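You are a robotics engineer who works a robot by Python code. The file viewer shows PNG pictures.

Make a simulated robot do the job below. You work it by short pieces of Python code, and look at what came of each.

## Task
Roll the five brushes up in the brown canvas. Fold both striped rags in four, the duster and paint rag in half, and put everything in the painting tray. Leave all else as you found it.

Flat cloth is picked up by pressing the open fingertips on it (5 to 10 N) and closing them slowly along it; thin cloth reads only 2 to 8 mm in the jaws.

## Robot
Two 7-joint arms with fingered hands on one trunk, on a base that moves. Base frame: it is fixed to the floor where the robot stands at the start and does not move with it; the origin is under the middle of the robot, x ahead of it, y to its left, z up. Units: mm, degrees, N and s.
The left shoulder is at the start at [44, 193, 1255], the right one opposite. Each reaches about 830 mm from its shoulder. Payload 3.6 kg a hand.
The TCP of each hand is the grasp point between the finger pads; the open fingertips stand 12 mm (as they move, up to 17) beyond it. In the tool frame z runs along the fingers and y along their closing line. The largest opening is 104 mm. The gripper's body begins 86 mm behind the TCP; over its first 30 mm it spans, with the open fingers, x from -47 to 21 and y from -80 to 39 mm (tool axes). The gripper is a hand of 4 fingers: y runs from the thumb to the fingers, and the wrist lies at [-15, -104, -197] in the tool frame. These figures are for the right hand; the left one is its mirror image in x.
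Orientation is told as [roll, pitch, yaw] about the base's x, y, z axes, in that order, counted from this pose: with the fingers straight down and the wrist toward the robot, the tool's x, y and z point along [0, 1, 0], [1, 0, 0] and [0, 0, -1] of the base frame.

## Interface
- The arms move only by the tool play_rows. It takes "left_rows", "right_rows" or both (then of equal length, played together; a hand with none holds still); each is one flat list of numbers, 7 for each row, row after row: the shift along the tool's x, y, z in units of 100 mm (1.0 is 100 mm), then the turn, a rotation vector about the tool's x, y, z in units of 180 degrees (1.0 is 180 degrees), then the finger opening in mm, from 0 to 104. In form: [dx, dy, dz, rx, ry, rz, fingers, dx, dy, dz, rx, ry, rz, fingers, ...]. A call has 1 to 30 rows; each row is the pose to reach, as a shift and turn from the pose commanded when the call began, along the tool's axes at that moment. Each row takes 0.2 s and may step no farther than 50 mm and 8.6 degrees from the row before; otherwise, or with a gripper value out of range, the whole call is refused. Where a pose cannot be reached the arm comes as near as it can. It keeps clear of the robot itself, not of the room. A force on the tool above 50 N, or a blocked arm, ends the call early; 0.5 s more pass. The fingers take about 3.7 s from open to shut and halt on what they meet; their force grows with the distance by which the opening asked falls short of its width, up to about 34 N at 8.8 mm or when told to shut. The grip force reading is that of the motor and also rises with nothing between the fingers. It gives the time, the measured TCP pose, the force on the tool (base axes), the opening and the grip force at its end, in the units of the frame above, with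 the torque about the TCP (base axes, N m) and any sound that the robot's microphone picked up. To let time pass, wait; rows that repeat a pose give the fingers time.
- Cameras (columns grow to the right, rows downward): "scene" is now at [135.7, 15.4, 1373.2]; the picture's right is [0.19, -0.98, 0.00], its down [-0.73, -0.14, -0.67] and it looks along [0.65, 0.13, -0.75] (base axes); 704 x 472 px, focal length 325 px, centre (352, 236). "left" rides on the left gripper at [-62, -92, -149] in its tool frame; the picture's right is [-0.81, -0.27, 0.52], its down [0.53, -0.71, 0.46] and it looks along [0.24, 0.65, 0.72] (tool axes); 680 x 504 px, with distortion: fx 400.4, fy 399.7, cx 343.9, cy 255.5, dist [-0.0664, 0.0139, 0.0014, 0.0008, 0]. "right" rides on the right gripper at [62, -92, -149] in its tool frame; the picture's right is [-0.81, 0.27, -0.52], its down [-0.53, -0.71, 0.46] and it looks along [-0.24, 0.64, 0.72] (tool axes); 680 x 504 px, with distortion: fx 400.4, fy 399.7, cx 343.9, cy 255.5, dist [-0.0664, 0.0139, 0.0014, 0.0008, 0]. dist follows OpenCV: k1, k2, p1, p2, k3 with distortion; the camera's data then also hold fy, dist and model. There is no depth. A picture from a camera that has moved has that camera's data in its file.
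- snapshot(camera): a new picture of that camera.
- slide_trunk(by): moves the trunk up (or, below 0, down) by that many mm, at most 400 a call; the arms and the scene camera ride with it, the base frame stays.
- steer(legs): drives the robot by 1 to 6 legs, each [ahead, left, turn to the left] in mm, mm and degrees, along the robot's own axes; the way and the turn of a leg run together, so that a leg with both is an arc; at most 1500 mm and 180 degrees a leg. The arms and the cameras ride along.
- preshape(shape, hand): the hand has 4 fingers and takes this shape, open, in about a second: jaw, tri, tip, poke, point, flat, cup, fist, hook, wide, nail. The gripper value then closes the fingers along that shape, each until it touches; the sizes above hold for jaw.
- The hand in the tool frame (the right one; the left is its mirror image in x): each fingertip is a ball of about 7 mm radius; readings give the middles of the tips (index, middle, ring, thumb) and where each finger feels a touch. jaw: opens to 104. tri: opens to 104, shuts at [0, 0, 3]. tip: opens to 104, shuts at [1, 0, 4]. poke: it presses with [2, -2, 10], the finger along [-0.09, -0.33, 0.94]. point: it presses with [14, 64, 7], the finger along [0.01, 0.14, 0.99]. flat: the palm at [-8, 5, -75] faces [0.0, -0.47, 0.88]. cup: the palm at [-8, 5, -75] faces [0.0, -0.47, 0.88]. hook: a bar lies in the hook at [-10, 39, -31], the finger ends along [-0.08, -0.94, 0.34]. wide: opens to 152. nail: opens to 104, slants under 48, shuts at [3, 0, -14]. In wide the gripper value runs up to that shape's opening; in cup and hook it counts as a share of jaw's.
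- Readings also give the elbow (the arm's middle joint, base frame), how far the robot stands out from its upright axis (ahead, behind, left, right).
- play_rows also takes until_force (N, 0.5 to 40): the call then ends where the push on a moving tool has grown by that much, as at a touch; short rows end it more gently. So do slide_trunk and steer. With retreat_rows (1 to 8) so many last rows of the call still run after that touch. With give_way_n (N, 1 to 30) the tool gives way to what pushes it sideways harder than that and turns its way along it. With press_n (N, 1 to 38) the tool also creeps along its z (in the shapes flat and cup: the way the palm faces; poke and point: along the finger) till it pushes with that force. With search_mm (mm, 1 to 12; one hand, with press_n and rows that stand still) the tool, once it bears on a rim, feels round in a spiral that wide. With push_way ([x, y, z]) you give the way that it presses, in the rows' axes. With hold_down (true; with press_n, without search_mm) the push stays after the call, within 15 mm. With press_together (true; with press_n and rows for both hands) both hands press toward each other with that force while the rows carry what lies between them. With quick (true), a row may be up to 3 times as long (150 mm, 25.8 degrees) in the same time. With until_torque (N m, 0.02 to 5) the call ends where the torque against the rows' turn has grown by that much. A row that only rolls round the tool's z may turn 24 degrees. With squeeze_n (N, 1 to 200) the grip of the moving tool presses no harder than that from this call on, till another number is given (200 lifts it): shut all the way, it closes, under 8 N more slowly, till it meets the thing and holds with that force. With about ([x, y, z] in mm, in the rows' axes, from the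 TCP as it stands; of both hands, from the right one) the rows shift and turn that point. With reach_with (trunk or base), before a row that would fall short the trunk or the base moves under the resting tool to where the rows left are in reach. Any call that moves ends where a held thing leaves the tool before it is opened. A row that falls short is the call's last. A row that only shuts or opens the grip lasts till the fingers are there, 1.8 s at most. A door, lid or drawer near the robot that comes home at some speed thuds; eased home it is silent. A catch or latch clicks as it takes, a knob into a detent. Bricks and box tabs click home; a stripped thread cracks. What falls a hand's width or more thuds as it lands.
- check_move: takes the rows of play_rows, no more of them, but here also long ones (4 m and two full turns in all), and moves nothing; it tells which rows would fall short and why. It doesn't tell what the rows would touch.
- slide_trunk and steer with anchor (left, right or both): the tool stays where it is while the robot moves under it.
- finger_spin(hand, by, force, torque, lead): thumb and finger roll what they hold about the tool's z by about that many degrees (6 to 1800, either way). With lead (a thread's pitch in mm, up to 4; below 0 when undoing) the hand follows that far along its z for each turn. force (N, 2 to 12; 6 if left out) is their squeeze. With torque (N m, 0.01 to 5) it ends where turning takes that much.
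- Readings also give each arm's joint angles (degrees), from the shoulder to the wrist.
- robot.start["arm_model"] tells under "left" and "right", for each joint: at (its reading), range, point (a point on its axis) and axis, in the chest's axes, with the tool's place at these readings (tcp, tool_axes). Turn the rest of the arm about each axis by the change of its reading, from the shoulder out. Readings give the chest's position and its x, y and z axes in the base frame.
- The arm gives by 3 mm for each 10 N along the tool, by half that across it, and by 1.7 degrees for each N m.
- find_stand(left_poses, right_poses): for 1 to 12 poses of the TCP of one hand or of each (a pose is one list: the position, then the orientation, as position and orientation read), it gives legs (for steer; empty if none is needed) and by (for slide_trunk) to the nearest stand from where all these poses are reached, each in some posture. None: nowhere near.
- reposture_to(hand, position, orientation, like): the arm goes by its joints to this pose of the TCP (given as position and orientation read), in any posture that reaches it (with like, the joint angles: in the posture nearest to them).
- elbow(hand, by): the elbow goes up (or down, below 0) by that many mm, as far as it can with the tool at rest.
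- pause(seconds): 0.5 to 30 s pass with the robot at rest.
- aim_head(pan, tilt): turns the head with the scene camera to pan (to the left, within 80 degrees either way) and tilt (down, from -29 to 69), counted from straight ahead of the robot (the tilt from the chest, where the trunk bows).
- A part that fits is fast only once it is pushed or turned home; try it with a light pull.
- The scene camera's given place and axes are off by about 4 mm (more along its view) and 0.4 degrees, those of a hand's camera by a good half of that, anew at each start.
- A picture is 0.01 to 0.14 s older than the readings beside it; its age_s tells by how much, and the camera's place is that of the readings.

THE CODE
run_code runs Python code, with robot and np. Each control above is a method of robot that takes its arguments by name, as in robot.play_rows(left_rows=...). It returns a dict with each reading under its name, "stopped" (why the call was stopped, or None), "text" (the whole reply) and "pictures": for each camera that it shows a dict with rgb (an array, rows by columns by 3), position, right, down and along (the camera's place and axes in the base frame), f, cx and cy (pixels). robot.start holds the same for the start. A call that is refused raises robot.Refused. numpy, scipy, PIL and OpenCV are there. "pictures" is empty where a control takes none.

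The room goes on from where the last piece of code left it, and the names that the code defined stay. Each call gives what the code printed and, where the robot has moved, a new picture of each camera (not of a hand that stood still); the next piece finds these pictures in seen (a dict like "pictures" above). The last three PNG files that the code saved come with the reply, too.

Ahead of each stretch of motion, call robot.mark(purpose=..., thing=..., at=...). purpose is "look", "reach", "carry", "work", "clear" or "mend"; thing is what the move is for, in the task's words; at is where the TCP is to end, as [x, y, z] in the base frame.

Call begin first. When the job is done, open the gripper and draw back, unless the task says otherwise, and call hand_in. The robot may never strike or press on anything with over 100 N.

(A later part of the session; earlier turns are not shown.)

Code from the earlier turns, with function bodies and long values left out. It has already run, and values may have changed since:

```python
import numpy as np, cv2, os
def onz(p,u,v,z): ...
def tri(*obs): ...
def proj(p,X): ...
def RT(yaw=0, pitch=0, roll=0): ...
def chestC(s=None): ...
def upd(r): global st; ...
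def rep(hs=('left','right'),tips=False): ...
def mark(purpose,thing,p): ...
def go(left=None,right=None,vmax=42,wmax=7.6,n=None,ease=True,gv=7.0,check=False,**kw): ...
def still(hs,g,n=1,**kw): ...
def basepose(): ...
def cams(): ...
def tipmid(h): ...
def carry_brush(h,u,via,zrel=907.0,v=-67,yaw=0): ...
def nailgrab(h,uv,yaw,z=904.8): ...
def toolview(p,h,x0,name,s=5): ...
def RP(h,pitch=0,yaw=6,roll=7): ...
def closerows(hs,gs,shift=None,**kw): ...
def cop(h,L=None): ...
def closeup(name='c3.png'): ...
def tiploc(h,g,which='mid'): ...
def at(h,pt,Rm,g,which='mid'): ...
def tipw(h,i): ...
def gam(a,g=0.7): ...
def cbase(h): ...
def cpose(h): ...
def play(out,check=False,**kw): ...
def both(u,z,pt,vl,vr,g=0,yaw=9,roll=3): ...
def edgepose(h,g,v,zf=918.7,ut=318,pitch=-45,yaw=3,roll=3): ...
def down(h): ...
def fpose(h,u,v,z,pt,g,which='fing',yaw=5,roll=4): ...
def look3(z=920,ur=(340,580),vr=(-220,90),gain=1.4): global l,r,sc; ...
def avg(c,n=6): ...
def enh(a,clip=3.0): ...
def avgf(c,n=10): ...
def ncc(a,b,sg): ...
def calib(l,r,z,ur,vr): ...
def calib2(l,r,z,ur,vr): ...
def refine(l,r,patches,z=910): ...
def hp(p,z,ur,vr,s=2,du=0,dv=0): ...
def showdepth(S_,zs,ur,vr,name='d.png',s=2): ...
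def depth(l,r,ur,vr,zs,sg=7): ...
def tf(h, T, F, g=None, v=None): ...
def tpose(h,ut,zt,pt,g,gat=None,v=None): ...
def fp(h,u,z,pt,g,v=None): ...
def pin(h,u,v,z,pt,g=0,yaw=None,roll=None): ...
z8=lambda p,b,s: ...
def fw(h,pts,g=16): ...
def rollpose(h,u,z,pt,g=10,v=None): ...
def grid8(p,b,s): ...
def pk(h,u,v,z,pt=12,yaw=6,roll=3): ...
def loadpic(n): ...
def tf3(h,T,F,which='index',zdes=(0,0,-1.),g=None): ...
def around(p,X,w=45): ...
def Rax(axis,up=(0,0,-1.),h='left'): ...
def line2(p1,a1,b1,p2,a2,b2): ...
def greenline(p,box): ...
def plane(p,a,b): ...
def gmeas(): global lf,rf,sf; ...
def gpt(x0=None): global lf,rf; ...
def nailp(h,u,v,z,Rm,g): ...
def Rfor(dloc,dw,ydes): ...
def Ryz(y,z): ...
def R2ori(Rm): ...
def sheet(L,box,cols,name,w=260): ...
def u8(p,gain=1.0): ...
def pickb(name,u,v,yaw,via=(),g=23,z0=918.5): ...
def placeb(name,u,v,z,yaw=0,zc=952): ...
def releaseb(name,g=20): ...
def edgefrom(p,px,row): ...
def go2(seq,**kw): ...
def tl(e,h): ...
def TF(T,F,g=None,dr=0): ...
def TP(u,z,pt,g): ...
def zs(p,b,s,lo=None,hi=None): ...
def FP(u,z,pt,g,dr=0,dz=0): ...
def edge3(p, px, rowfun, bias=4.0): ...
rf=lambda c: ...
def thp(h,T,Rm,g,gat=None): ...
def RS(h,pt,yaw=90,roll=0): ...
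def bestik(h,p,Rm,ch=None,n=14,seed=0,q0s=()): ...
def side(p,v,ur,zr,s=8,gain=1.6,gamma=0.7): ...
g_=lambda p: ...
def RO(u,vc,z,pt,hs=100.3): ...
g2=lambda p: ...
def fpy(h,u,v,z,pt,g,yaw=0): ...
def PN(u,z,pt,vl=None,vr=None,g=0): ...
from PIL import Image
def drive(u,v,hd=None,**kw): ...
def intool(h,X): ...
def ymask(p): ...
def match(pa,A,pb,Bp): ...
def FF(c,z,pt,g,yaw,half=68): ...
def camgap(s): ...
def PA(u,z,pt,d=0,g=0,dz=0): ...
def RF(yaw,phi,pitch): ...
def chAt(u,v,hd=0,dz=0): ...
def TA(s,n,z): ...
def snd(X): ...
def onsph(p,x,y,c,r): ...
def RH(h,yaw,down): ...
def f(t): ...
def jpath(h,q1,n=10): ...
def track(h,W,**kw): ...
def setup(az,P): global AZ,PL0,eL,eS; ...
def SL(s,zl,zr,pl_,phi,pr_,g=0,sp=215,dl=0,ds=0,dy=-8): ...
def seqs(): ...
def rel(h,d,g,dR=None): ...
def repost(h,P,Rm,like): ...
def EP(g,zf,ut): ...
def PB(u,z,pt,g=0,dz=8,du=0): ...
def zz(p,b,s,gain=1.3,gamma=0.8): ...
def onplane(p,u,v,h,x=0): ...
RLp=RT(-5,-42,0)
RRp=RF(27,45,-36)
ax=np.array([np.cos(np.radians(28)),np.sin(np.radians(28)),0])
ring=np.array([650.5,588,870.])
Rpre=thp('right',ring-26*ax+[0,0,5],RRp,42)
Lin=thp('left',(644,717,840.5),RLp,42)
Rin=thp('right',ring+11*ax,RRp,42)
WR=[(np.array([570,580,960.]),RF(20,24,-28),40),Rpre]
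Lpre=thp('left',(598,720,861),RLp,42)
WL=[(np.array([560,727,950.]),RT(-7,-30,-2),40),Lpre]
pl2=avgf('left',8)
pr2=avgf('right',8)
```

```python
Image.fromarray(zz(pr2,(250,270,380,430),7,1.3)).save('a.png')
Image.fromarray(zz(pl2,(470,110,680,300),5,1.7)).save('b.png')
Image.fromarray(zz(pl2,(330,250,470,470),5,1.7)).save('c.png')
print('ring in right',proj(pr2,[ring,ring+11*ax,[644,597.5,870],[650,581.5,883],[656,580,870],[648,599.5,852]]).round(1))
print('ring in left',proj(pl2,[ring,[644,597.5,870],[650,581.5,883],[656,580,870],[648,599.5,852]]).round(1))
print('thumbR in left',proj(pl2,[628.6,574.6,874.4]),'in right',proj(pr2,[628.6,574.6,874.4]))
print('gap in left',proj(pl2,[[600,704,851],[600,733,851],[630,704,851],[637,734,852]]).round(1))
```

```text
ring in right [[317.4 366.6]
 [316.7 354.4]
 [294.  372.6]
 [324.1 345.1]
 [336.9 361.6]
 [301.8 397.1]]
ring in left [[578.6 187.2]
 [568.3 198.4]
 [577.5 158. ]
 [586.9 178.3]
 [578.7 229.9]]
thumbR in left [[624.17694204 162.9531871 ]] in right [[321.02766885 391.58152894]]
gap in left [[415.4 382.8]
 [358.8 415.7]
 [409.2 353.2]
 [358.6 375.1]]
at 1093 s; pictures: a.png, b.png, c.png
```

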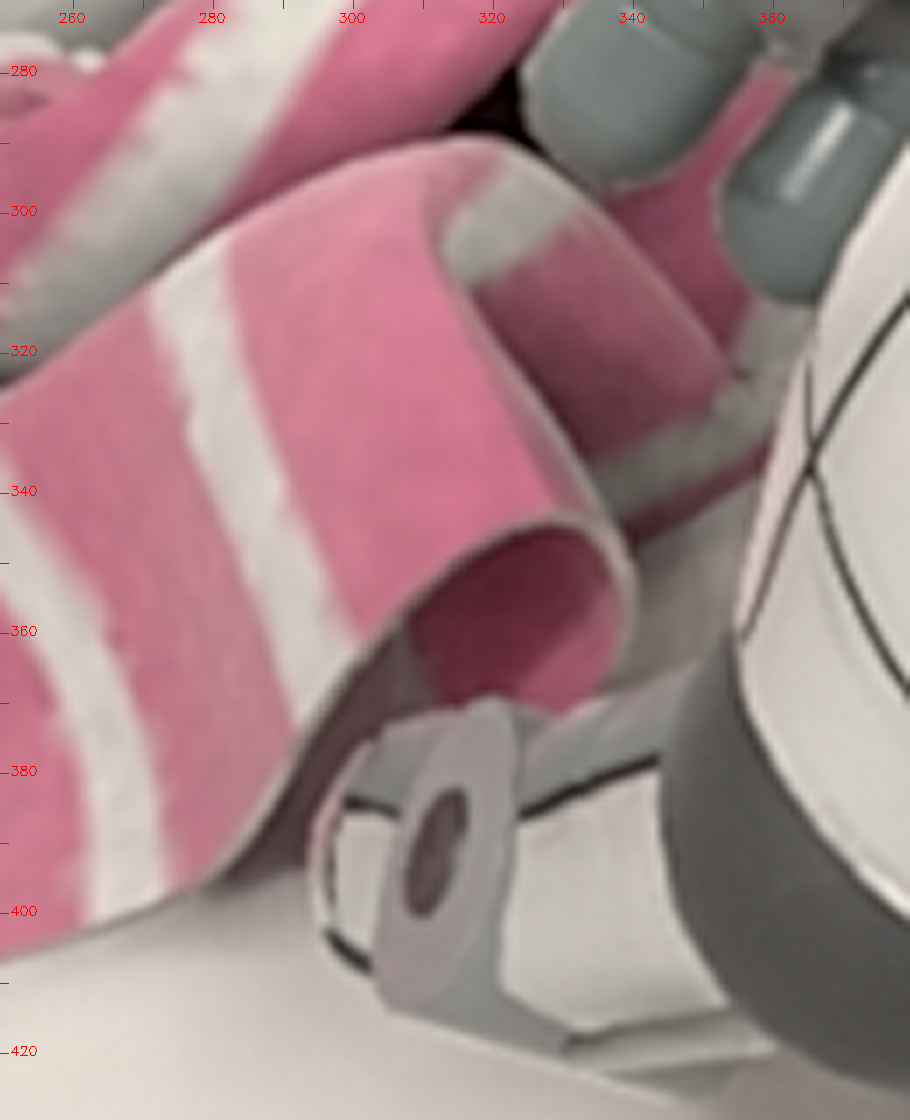

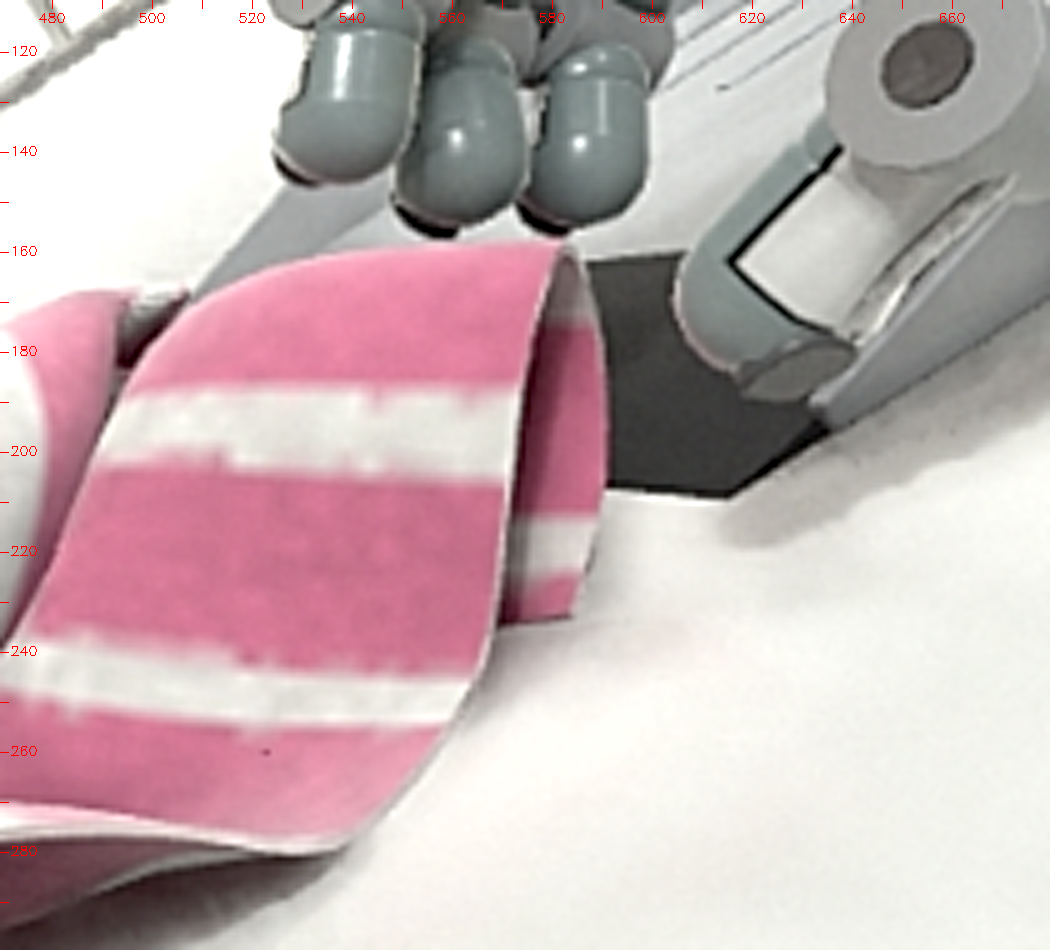

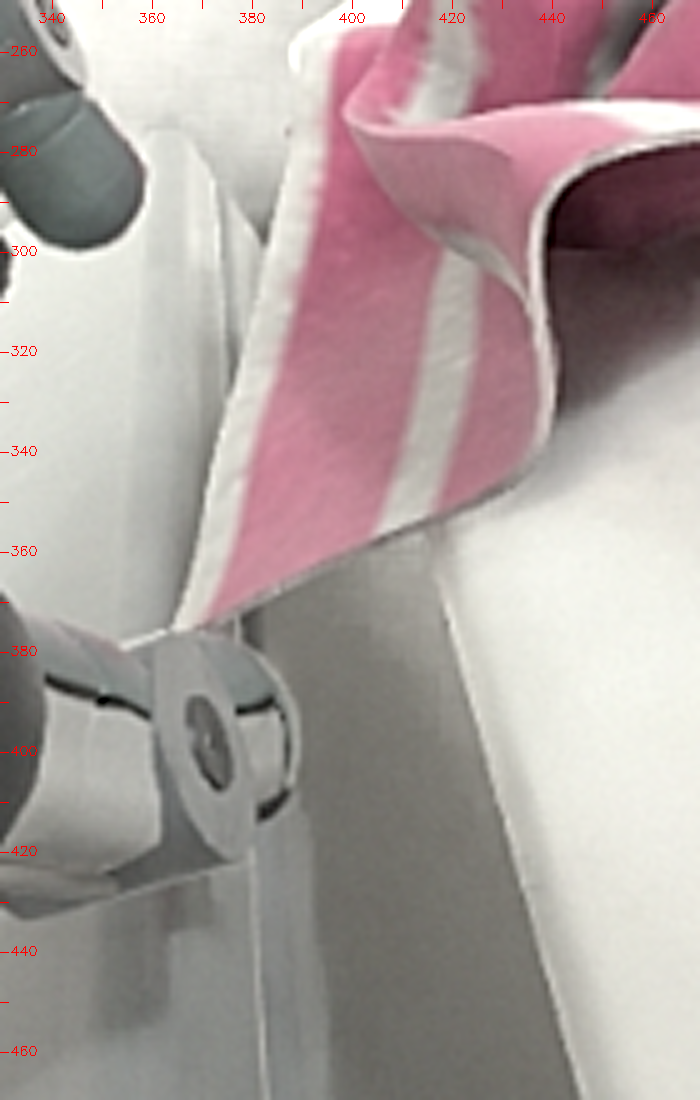

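```python
print('#7',tri((pr2,297,367.5),(pl2,573,197)))
print('top',tri((pr2,330,344),(pl2,583,158.5)))
print('#8 lower edge',tri((pr2,339.5,354),(pl2,588,174)))
print('#6',tri((pr2,268,399.5),(pl2,563,250)))
match(pr2,[(285,387),(297,367.5),(310,353.5),(322,345.5),(330,344),(337,349)],pl2,[(563,250),(568,235),(573,197),(578,170),(581,159),(584,159),(587,166)])
match(pr2,[(339.5,354),(339,362),(335,369)],pl2,[(584,159),(588,170),(591,190),(591,207),(587,224)])
Image.fromarray(zz(pr2,(0,340,180,460),6,1.3)).save('a.png')
print('A',tri((pr2,112,377),(pl2,363.5,377.5)))
print('edge pts',onz(pl2,411,354.5,853),onz(pl2,385,368,853),'washer edge',onz(pl2,419,370,849),onz(pl2,437,445,849),'dryer',onz(pl2,390,420,845),onz(pl2,380,420,851))
print(proj(pl2,[598.5,720.9,860.0]),proj(pr2,[598.5,720.9,860.0]))
```

```text
#7 (array([645. , 595.7, 870.6]), [1.6, 1.6])
top (array([651.6, 579.1, 881.8]), [0.9, 0.9])
#8 lower edge (array([657.5, 578.4, 872.3]), [1.1, 1.1])
#6 (array([640.1, 614.4, 852.3]), [1.7, 1.7])
(285, 387) [571. 214.] [639.8 601.6 864.2] [0.0, 0.0]
(297, 367.5) [576. 180.] [639.5 591.8 876.8] [0.0, 0.0]
(310, 353.5) [581. 159.] [641.3 584.3 883.7] [0.1, 0.1]
(322, 345.5) [581. 159.] [648.4 581.6 882.8] [0.9, 0.9]
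(330, 344) [581. 159.] [652.5 579.7 881.5] [0.6, 0.6]
(337, 349) [578. 171.] [659.6 580.6 874.8] [0.0, 0.0]
len 48.46906872309626
(339.5, 354) [587. 167.] [655.5 577.5 874.9] [0.0, 0.0]
(339, 362) [589. 177.] [655.8 578.8 870. ] [0.0, 0.0]
(335, 369) [590. 184.] [654.3 580.9 866.8] [0.0, 0.0]
len 9.189346528456753
A (array([637.7, 733.2, 850.9]), [1.7, 1.7])
edge pts [622.87177498 702.43723981 853.        ] [625.03032377 717.19621901 853.        ] washer edge [612.79948549 701.8040166  849.        ] [559.39287406 701.77387571 849.        ] dryer [594.68118412 720.98399026 845.        ] [587.82182921 722.14345377 851.        ]
[[370.24773992 387.99476656]] [[ 60.53032516 412.3407004 ]]
at 1093 s; pictures: a.png
```

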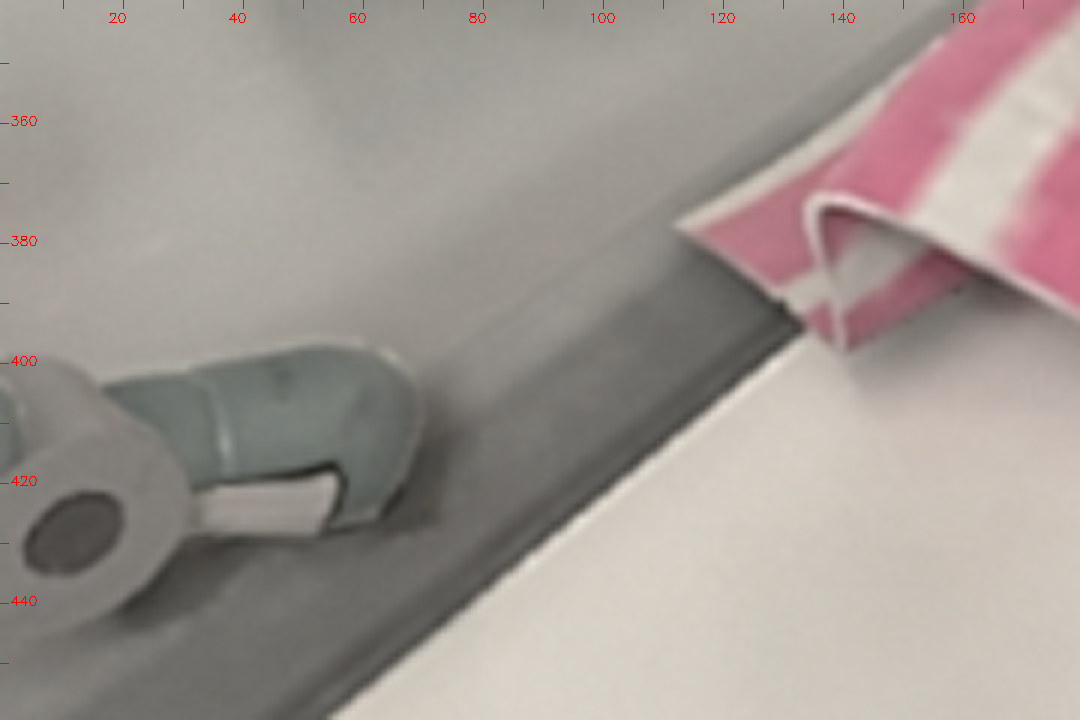

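```python
ring=np.array([651.3,586.6,870.5])
Lin=thp('left',(644,715,841.5),RLp,42);Rin=thp('right',ring+12*ax,RRp,42)
mark('reach','pink striped rag',Rin[0])
r=go(left=[thp('left',(609,717.5,847),RLp,42),thp('left',(624,716,842.5),RLp,42),Lin],right=[thp('right',ring-14*ax+[0,0,1.5],RRp,42),thp('right',ring-2*ax,RRp,42),Rin],vmax=10);rep(tips=True)
pl3=avgf('left',6);pr3=avgf('right',6)
Image.fromarray(zz(pr3,(220,250,420,450),5,1.3)).save('a.png')
Image.fromarray(zz(pl3,(290,250,490,460),5,1.7)).save('b.png')
```

```text
t 1094.5 stopped: None
  left [662.7 713.4 862.7] ypr [ -4.8 -41.8   0. ] w 42.0 gf 0.0 F [ 1.  -0.3  0.6] q [60, 22, -70, 87, -38, -54, 89] elb [293. 980. 992.]
    tips [[-6.1, 26.7, 4.4], [11.1, 28.5, 4.2], [26.8, 28.6, 0.2], [0.1, -28.3, 3.5]] -> [[684.9, 705.4, 877.2], [687.6, 722.4, 878.6], [686.3, 738.3, 881.6], [644.0, 715.1, 841.2]] {}
  right [687.  590.2 883.7] ypr [ -0.4 -24.6  50.9] w 38.8 gf 0.1 F [ 0.1 -0.1  0.1] q [85, 41, -98, 68, 61, 21, 61] elb [ 325.  322. 1100.]
    tips [[6.1, 27.2, 3.7], [-11.5, 28.0, 4.4], [-28.3, 28.4, 0.2], [-1.6, -28.3, 2.6]] -> [[710.8, 596.7, 897.2], [717.4, 586.1, 884.7], [721.9, 572.2, 875.4], [662.5, 591.3, 869.3]] {}
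  extra {"left joints allow a turn about the tool's z of": [330.0, -150.0], "right joints allow a turn about the tool's z of": [10.0, -40.0]}
at 1094 s; pictures: scene, right, left, a.png, b.png
```

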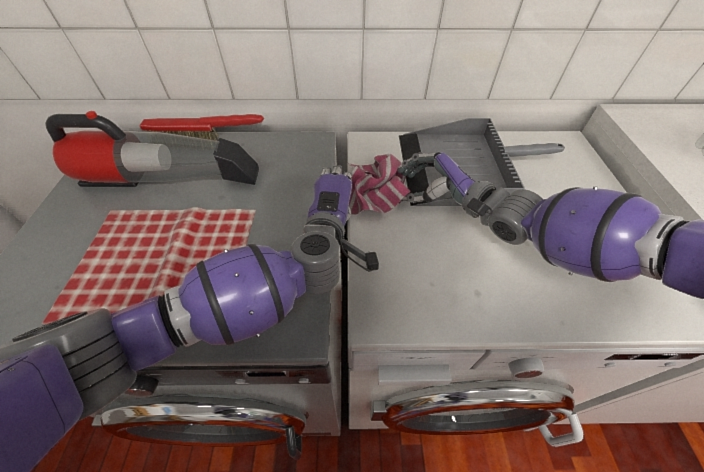

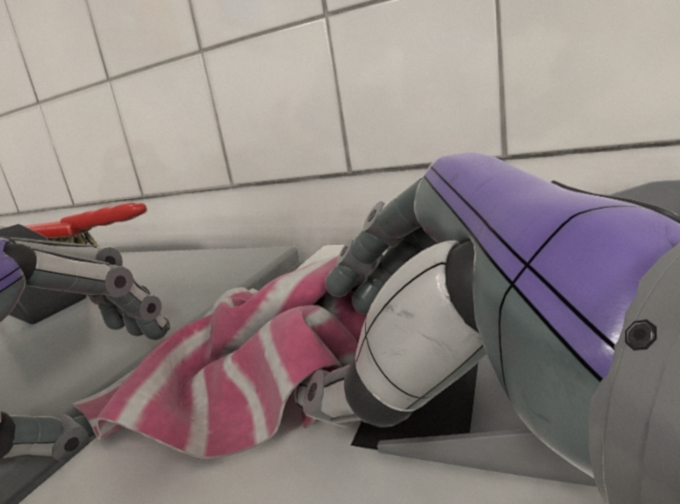

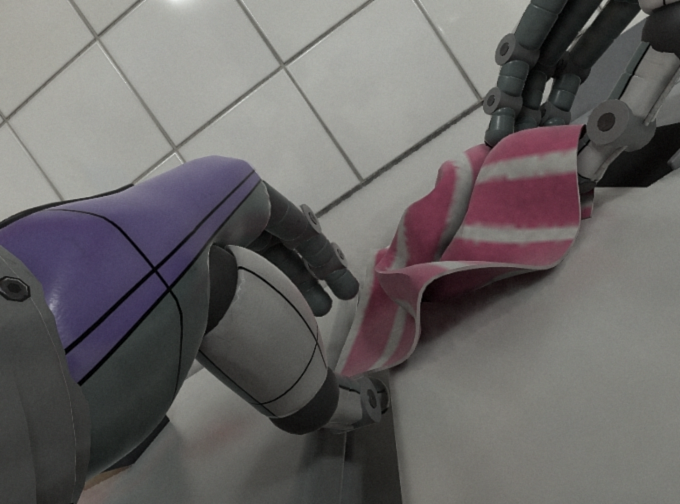

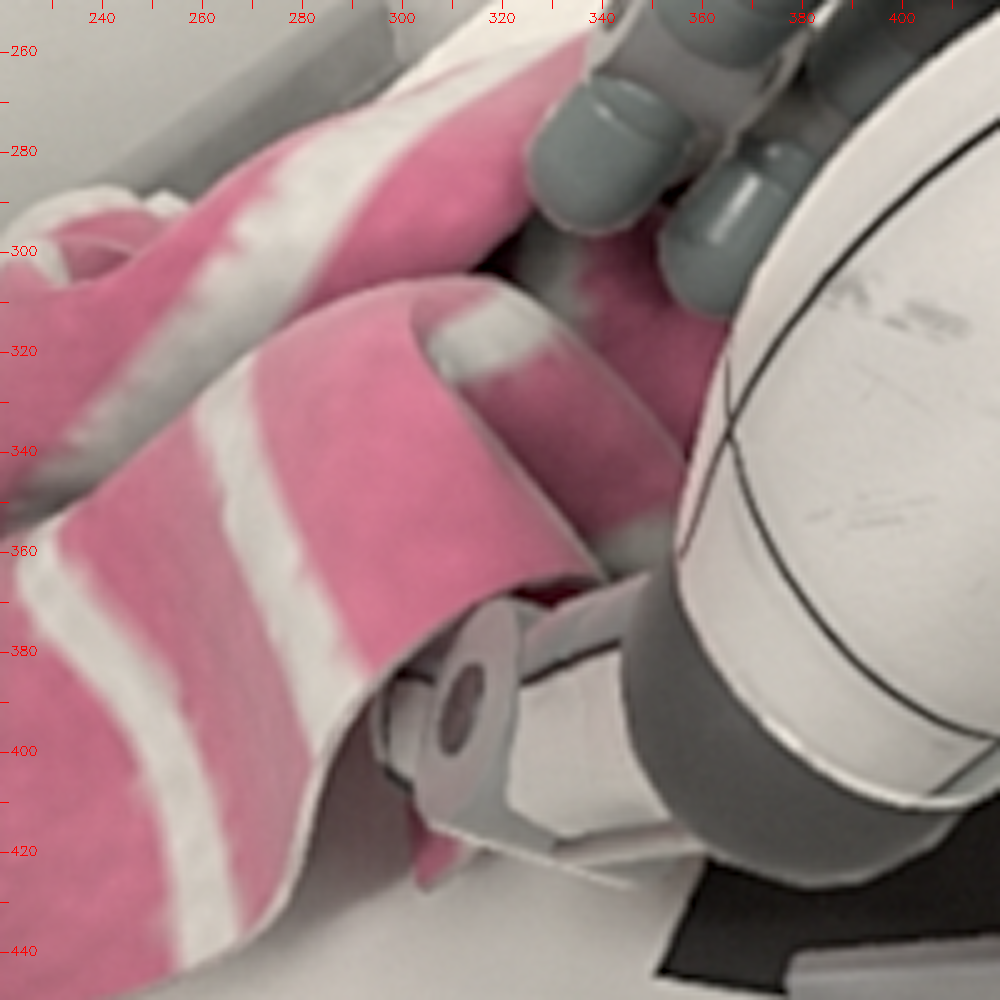

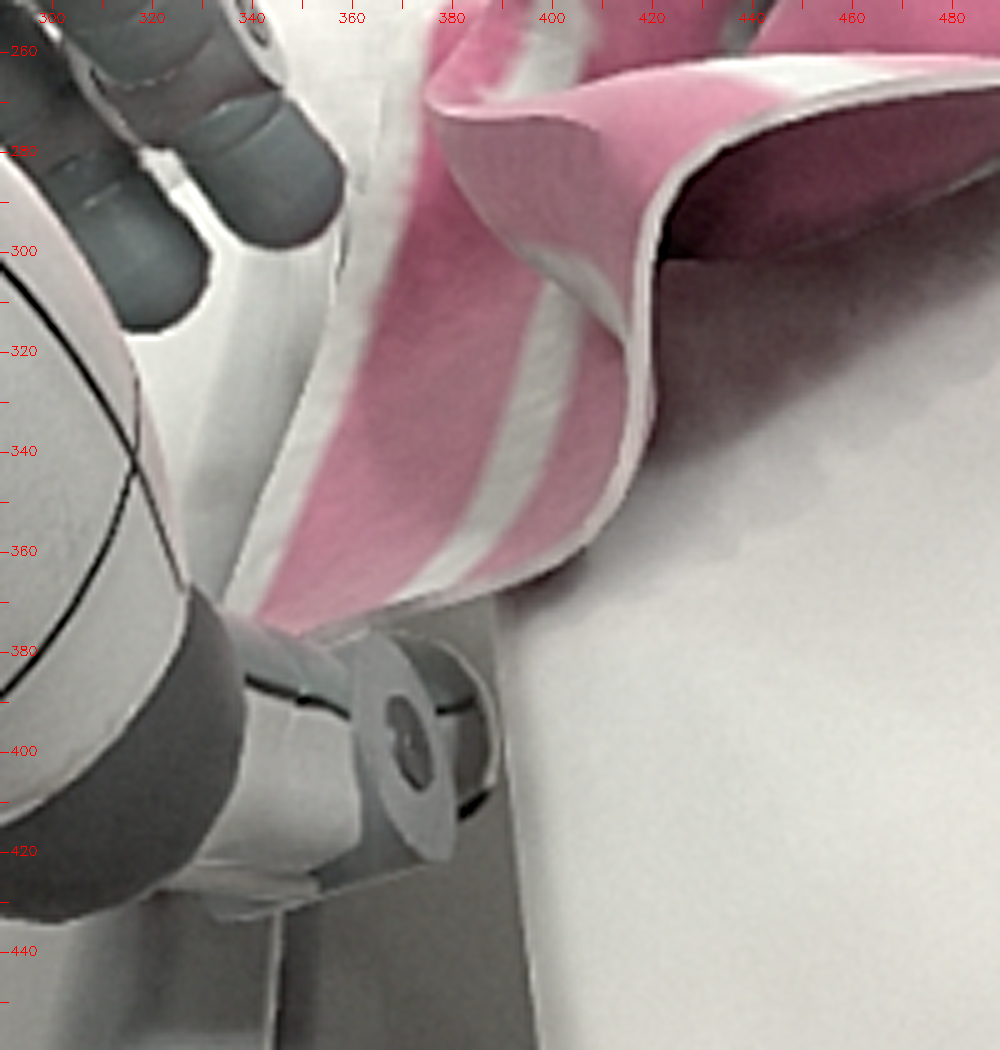

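```python
Image.fromarray(zz(pr3,(0,370,150,490),7,1.3)).save('a.png')
Image.fromarray(zz(pl3,(520,80,680,250),6,1.7)).save('b.png')
print('left thumb in right',proj(pr3,[644,715.1,841.2]),'old A',proj(pr3,[637.7,733.2,851]),'old #2',proj(pr3,[627.5,704,852.5]))
print('right thumb in left',proj(pl3,[662.5,591.3,869.3]),'old top',proj(pl3,[651.6,579.1,881.8]),'old7',proj(pl3,[645,595.7,870.6]))
```

```text
left thumb in right [[112.95882407 426.80133805]] old A [[ 75.14914062 414.79113737]] old #2 [[ 91.43430186 436.10810244]]
right thumb in left [[578.32405865 164.5576764 ]] old top [[603.58813843 118.35935852]] old7 [[589.45561734 166.52479665]]
at 1094 s; pictures: a.png, b.png
```

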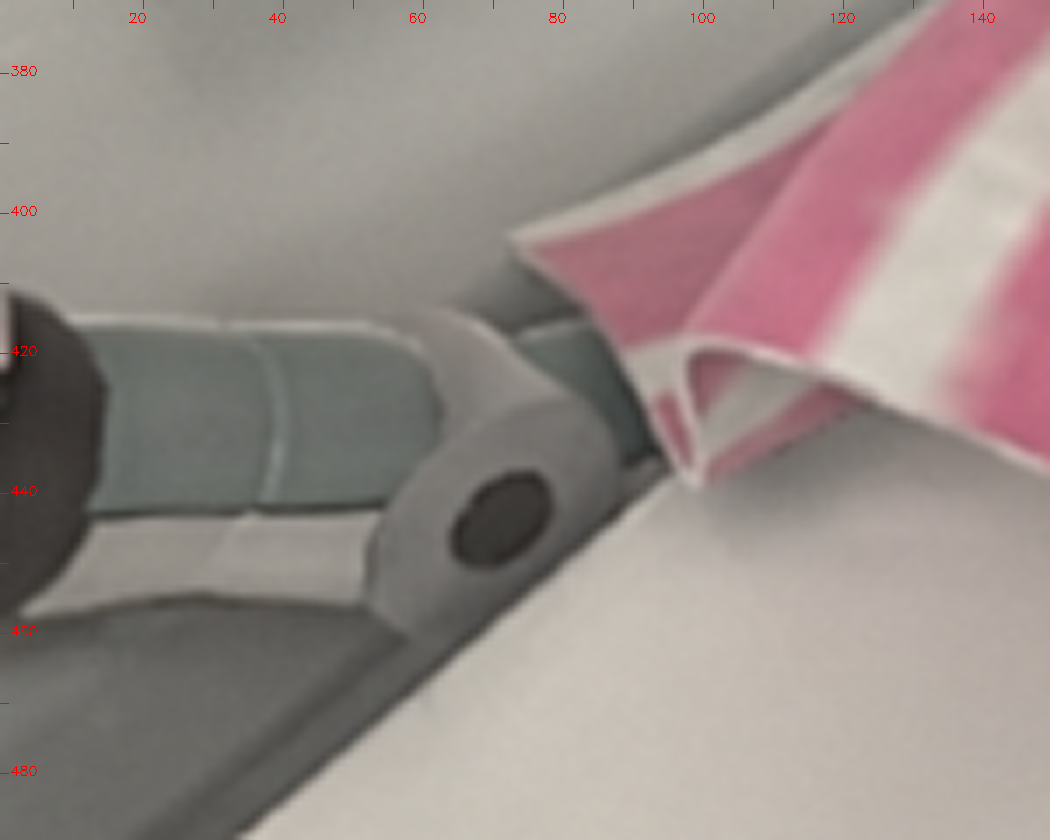

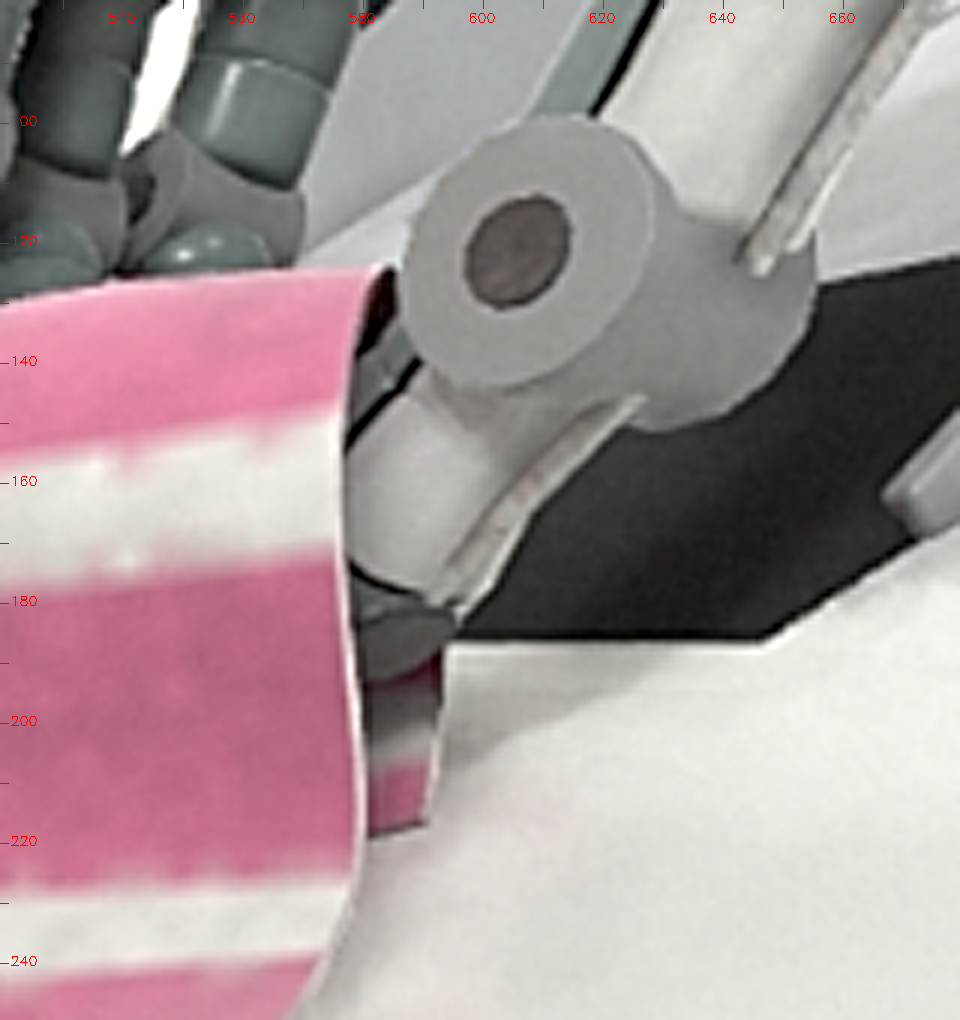

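```python
TR=np.array([662.5,591.3,869.3])
for nm,a,b in(('#7',(289,393),(577,161)),('top',(330,365.5),(583,124.5)),('B',(305,427.5),(590.5,217)),('#6',(261,441),(576,233))):
    X,e=tri((pr3,*a),(pl3,*b));print(nm,X,e,'thumb past by',((TR-X)@ax).round(1))
print('#2',tri((pr3,90,421),(pl3,372,369)))
```

```text
#7 [649.9 597.6 875.6] [1.9, 1.9] thumb past by 8.2
top [660.6 583.1 883.7] [1.1, 1.1] thumb past by 5.5
B [658.3 600.5 850.3] [1.6, 1.6] thumb past by -0.6
#6 [644.  613.7 853.3] [1.6, 1.6] thumb past by 5.8
#2 (array([631. , 706.7, 855.6]), [2.2, 2.2])
at 1094 s; pictures: none, as the robot has not moved
```

```python
RRq=RF(27,45,-39)
L1=thp('left',(645,715,847),RLp,20);L2=thp('left',(645,715,854),RLp,0)
R1=thp('right',TR+3*ax+[0,0,5.5],RRq,20);R2=thp('right',TR+4*ax+[0,0,10],RRq,0)
mark('reach','pink striped rag',R2[0])
r=go(left=[L1,L2],right=[R1,R2],gv=4.6,ease=False,squeeze_n=16)
still(['left','right'],0,3);rep(tips=True)
pl4=avgf('left',6);pr4=avgf('right',6)
Image.fromarray(zz(pr4,(220,250,420,450),5,1.3)).save('a.png')
Image.fromarray(zz(pl4,(290,250,490,460),5,1.7)).save('b.png')
```

```text
t 1097.8 stopped: None
  left [648.9 714.4 861.8] ypr [ -5.3 -42.4  -0.1] w 0.0 gf 16.3 F [ 1.5 -0.3  3.3] q [59, 23, -70, 90, -40, -55, 90] elb [285. 987. 988.]
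    tips [[-5.8, 3.1, 3.9], [11.3, 0.2, 3.6], [27.6, 0.0, 0.5], [-0.2, -9.8, 3.5]] -> [[653.3, 708.2, 861.0], [652.5, 725.4, 859.3], [651.8, 741.9, 861.4], [644.1, 714.7, 852.6]] {}
  right [671.9 590.7 883.3] ypr [ -2.8 -26.4  52.1] w 0.0 gf 15.9 F [0.3 0.  0.2] q [78, 43, -89, 74, 66, 19, 50] elb [ 305.  311. 1083.]
    tips [[5.2, 3.4, 3.9], [-12.0, 1.8, 5.3], [-28.3, 0.9, 0.3], [-1.8, -9.3, 2.4]] -> [[674.5, 596.8, 886.3], [679.0, 587.1, 872.7], [681.9, 573.0, 863.5], [664.9, 591.8, 876.6]] {}
  extra {'left_mean force': [1.51, 0.02, 2.54], 'right_mean force': [0.24, 0.14, 0.06], "left joints allow a turn about the tool's z of": [330.0, -150.0], "right joints allow a turn about the tool's z of": [10.0, -50.0]}
at 1098 s; pictures: scene, right, left, a.png, b.png
```

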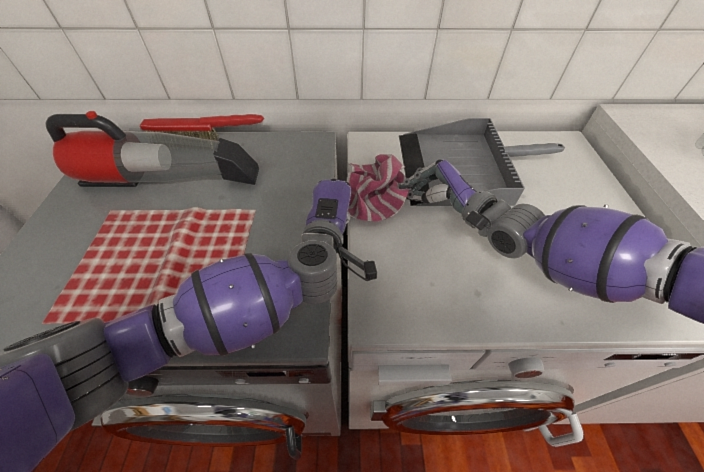

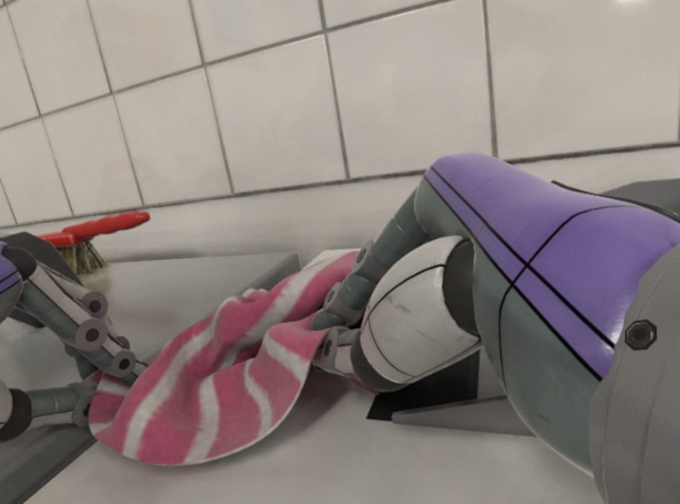

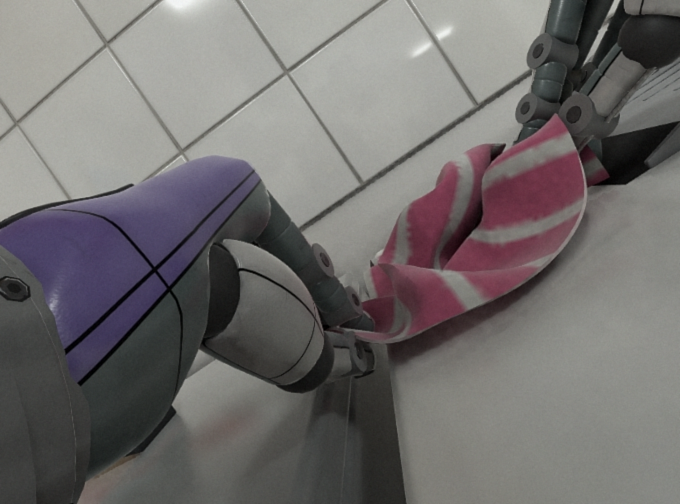

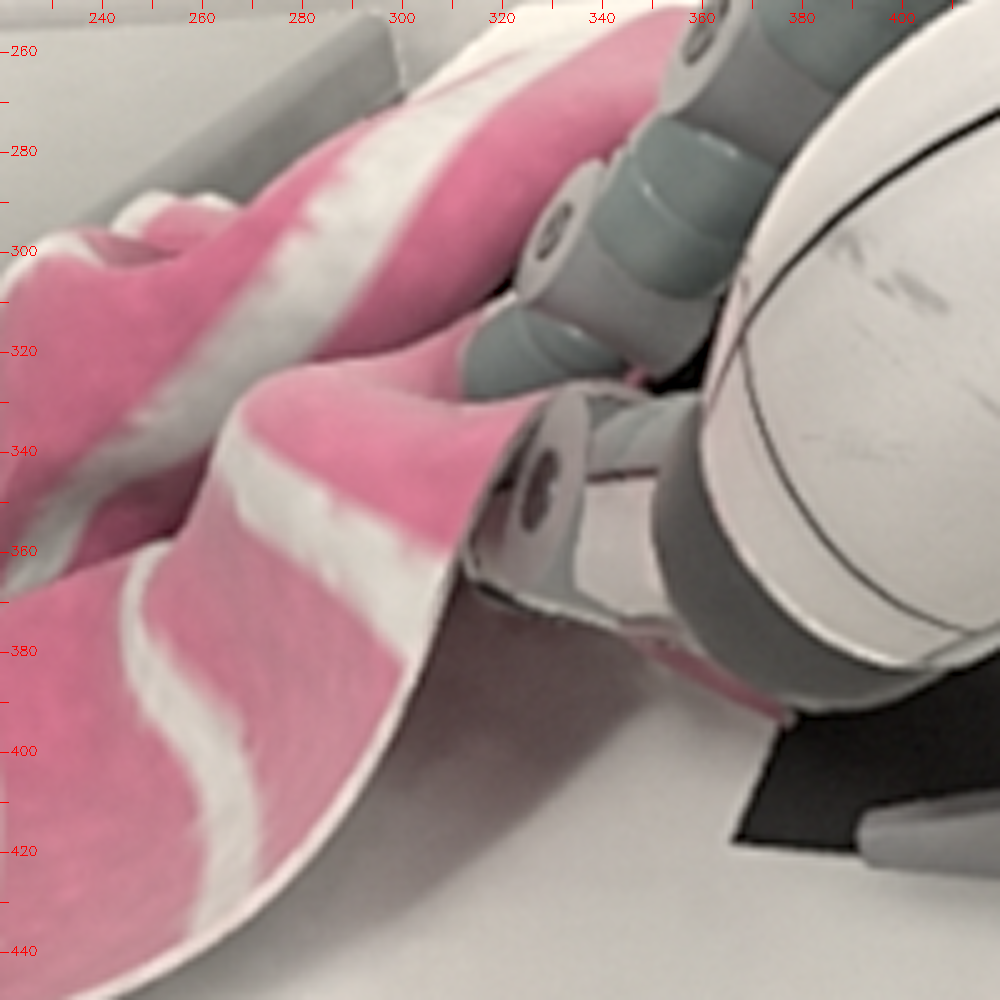

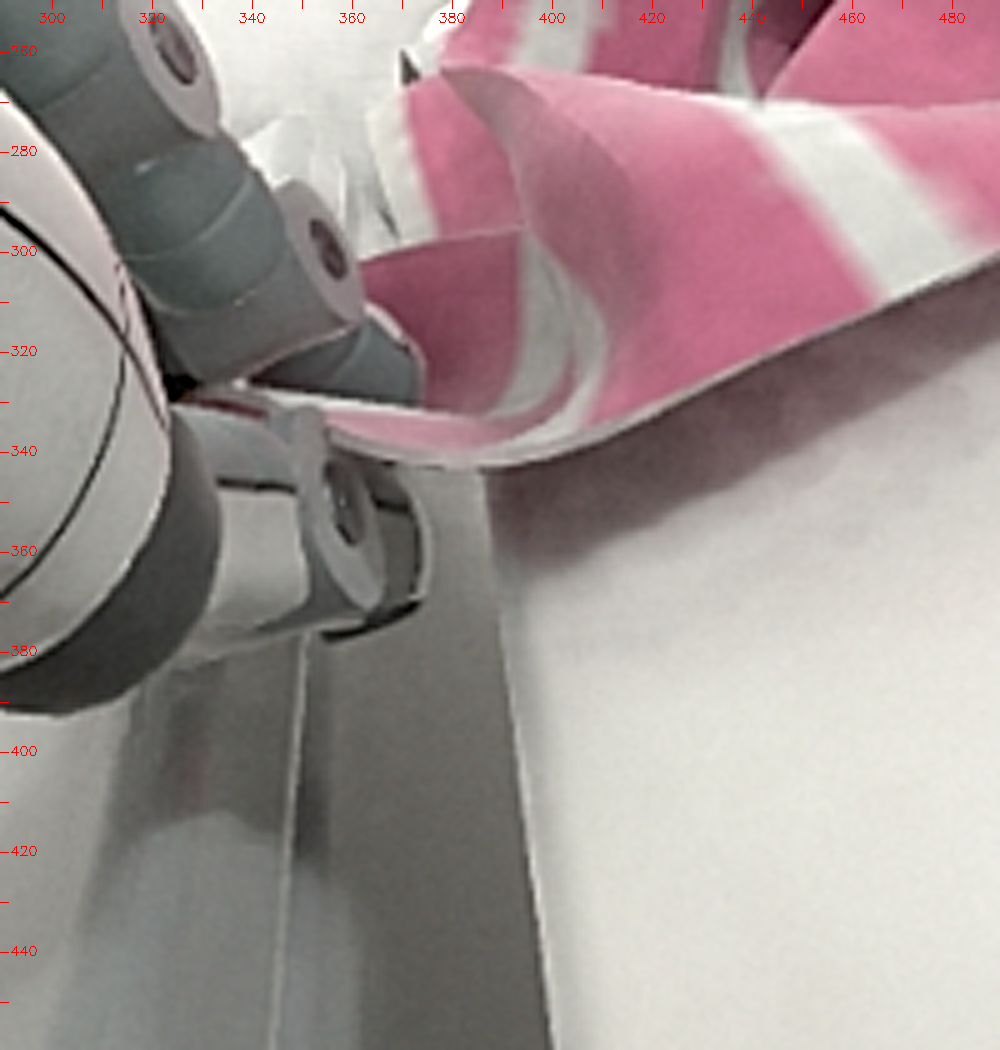

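```python
WL=[(np.array([645,722,900.]),RT(-5,-40,0),0),(np.array([615,745,975.]),RT(-5,-31,0),0),(np.array([560,755,1050.]),RT(-5,-22,0),0)]
WR=[(np.array([660,592,915.]),RF(22,34,-37),0),(np.array([618,602,978.]),RF(12,14,-30),0),(np.array([560,607,1050.]),RT(5,-22,0),0)]
track('right',WR);track('left',WL)
r=go(left=WL,right=WR,check=True)
```

```text
[669. 591. 891.] [74, 45, -81, 79, 71, 13, 38] 0.0 wrist [517. 438. 948.] elb [ 292.  305. 1074.]
[664. 592. 907.] [55, 41, -50, 87, 52, -6, 37] 0.0 wrist [504. 450. 973.] elb [ 252.  315. 1023.]
[655. 593. 925.] [48, 38, -37, 96, 36, -20, 41] 0.0 wrist [ 490.  465. 1004.] elb [ 234.  328. 1001.]
[643. 596. 943.] [46, 36, -33, 104, 25, -32, 44] 0.0 wrist [ 474.  484. 1035.] elb [229. 335. 992.]
[630. 600. 962.] [46, 35, -32, 111, 18, -44, 46] 0.0 wrist [ 456.  505. 1066.] elb [231. 339. 990.]
[614. 603. 984.] [49, 34, -33, 118, 13, -57, 47] 0.0 wrist [ 438.  526. 1099.] elb [240. 343. 992.]
[ 593.  605. 1010.] [53, 33, -35, 125, 12, -73, 47] 0.0 wrist [ 420.  548. 1140.] elb [ 260.  349. 1001.]
[ 572.  606. 1036.] [59, 31, -37, 130, 11, -87, 46] 0.0 wrist [ 402.  567. 1175.] elb [ 282.  359. 1012.]
[ 560.  607. 1050.] [62, 29, -39, 132, 11, -94, 45] 0.0 wrist [ 392.  577. 1194.] elb [ 296.  367. 1019.]
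[648. 717. 878.] [60, 25, -70, 94, -35, -57, 86] 0.0 wrist [442. 751. 957.] elb [288. 994. 994.]
[642. 726. 913.] [63, 28, -69, 102, -25, -62, 79] 0.0 wrist [ 440.  758. 1003.] elb [ 297. 1010. 1010.]
[630. 737. 946.] [67, 31, -67, 110, -14, -67, 73] 0.0 wrist [ 434.  769. 1050.] elb [ 305. 1027. 1028.]
[613. 746. 978.] [70, 33, -65, 117, -4, -74, 68] 0.0 wrist [ 426.  777. 1094.] elb [ 312. 1039. 1045.]
[ 594.  751. 1008.] [73, 34, -63, 122, 4, -82, 65] 0.0 wrist [ 414.  782. 1136.] elb [ 320. 1044. 1059.]
[ 571.  754. 1037.] [76, 35, -60, 128, 12, -90, 63] 0.0 wrist [ 399.  784. 1176.] elb [ 329. 1046. 1074.]
[ 560.  755. 1050.] [78, 34, -58, 130, 16, -94, 63] 0.0 wrist [ 392.  785. 1194.] elb [ 334. 1045. 1080.]
9 rows; every row is in reach
left fingertips at the last pose, as now bent (base frame): [[310.0, 885.0, 1049.0], [303.0, 900.0, 1048.0], [298.0, 917.0, 1051.0], [297.0, 888.0, 1044.0]]
right fingertips at the last pose, as now bent (base frame): [[351.0, 754.0, 1048.0], [356.0, 739.0, 1046.0], [360.0, 722.0, 1050.0], [342.0, 743.0, 1044.0]]
at 1098 s; pictures: scene
```

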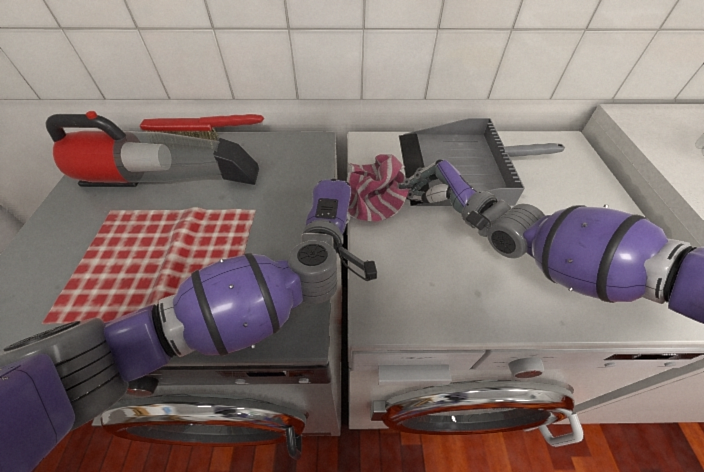

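```python
WL[-1]=(np.array([560,755,1040.]),RT(-5,-24,0),0);WR[-1]=(np.array([560,607,1040.]),RT(5,-24,0),0)
mark('carry','pink striped rag',(560,607,1120))
r=go(left=WL,right=WR,vmax=26,wmax=6)
r=upd(robot.slide_trunk(by=80));rep(tips=True)
ps5=avgf('scene',6);pl5=avgf('left',6);pr5=avgf('right',6)
```

```text
t 1102.7 stopped: None
  left [ 560.4  755.  1119.1] ypr [ -4.8 -23.6  -0.2] w 0.0 gf 16.1 F [ 0.3 -0.6  1.2] q [45, 19, -37, 119, 3, -86, 39] elb [ 253.  975. 1086.]
    tips [[-5.8, 3.1, 3.9], [11.3, 0.2, 3.6], [27.6, 0.0, 0.5], [-0.2, -9.8, 3.5]] -> [[564.3, 748.8, 1116.8], [562.9, 766.1, 1115.8], [562.9, 782.5, 1118.6], [552.8, 755.4, 1112.0]] {}
  right [ 560.1  606.6 1117.8] ypr [  5.  -23.9   0.3] w 0.0 gf 16.3 F [-0.2 -0.4  0.2] q [38, 15, -25, 121, 3, -85, 26] elb [ 226.  436. 1059.]
    tips [[5.2, 3.4, 3.9], [-10.7, 0.9, 5.1], [-28.3, 0.9, 0.3], [-1.8, -9.3, 2.4]] -> [[564.4, 612.2, 1115.6], [564.0, 596.2, 1113.5], [563.6, 578.5, 1117.8], [552.8, 604.2, 1111.8]] {}
at 1106 s; pictures: scene, right, left
```

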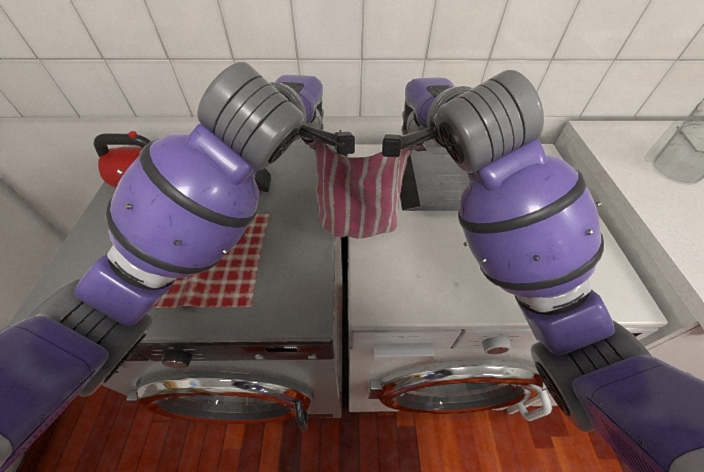

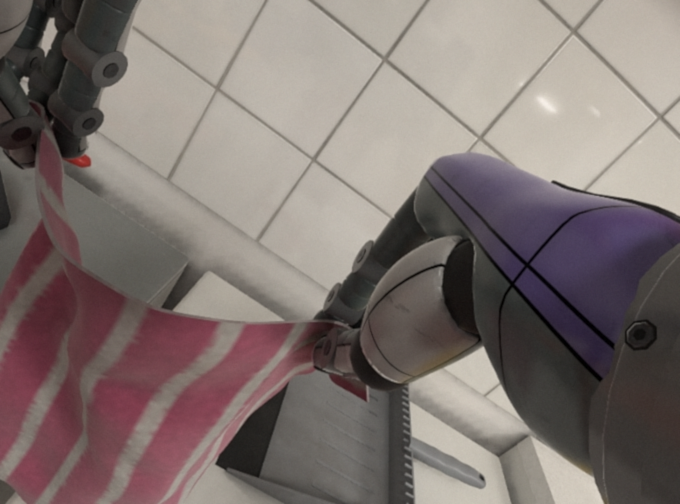

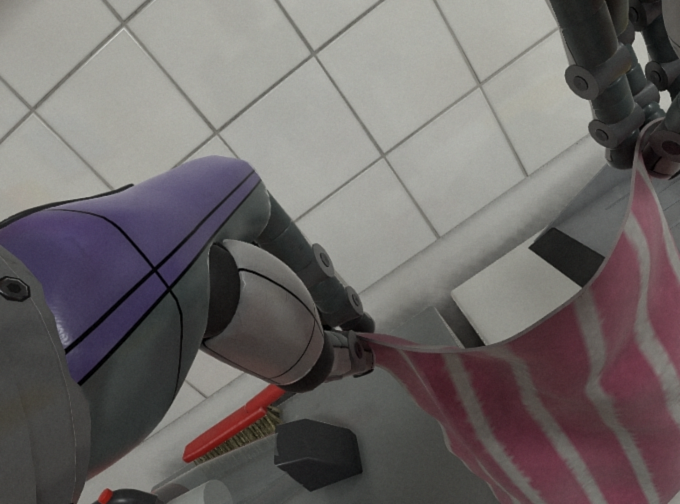

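```python
Image.fromarray(zz(ps5,(295,120,435,255),7,1.2)).save('a.png')
Image.fromarray(zz(pr5,(0,80,400,504),2.4,1.3)).save('b.png')
Image.fromarray(zz(pl5,(320,90,680,504),2.4,1.7)).save('c.png')
```

```text
at 1106 s; pictures: a.png, b.png, c.png
```

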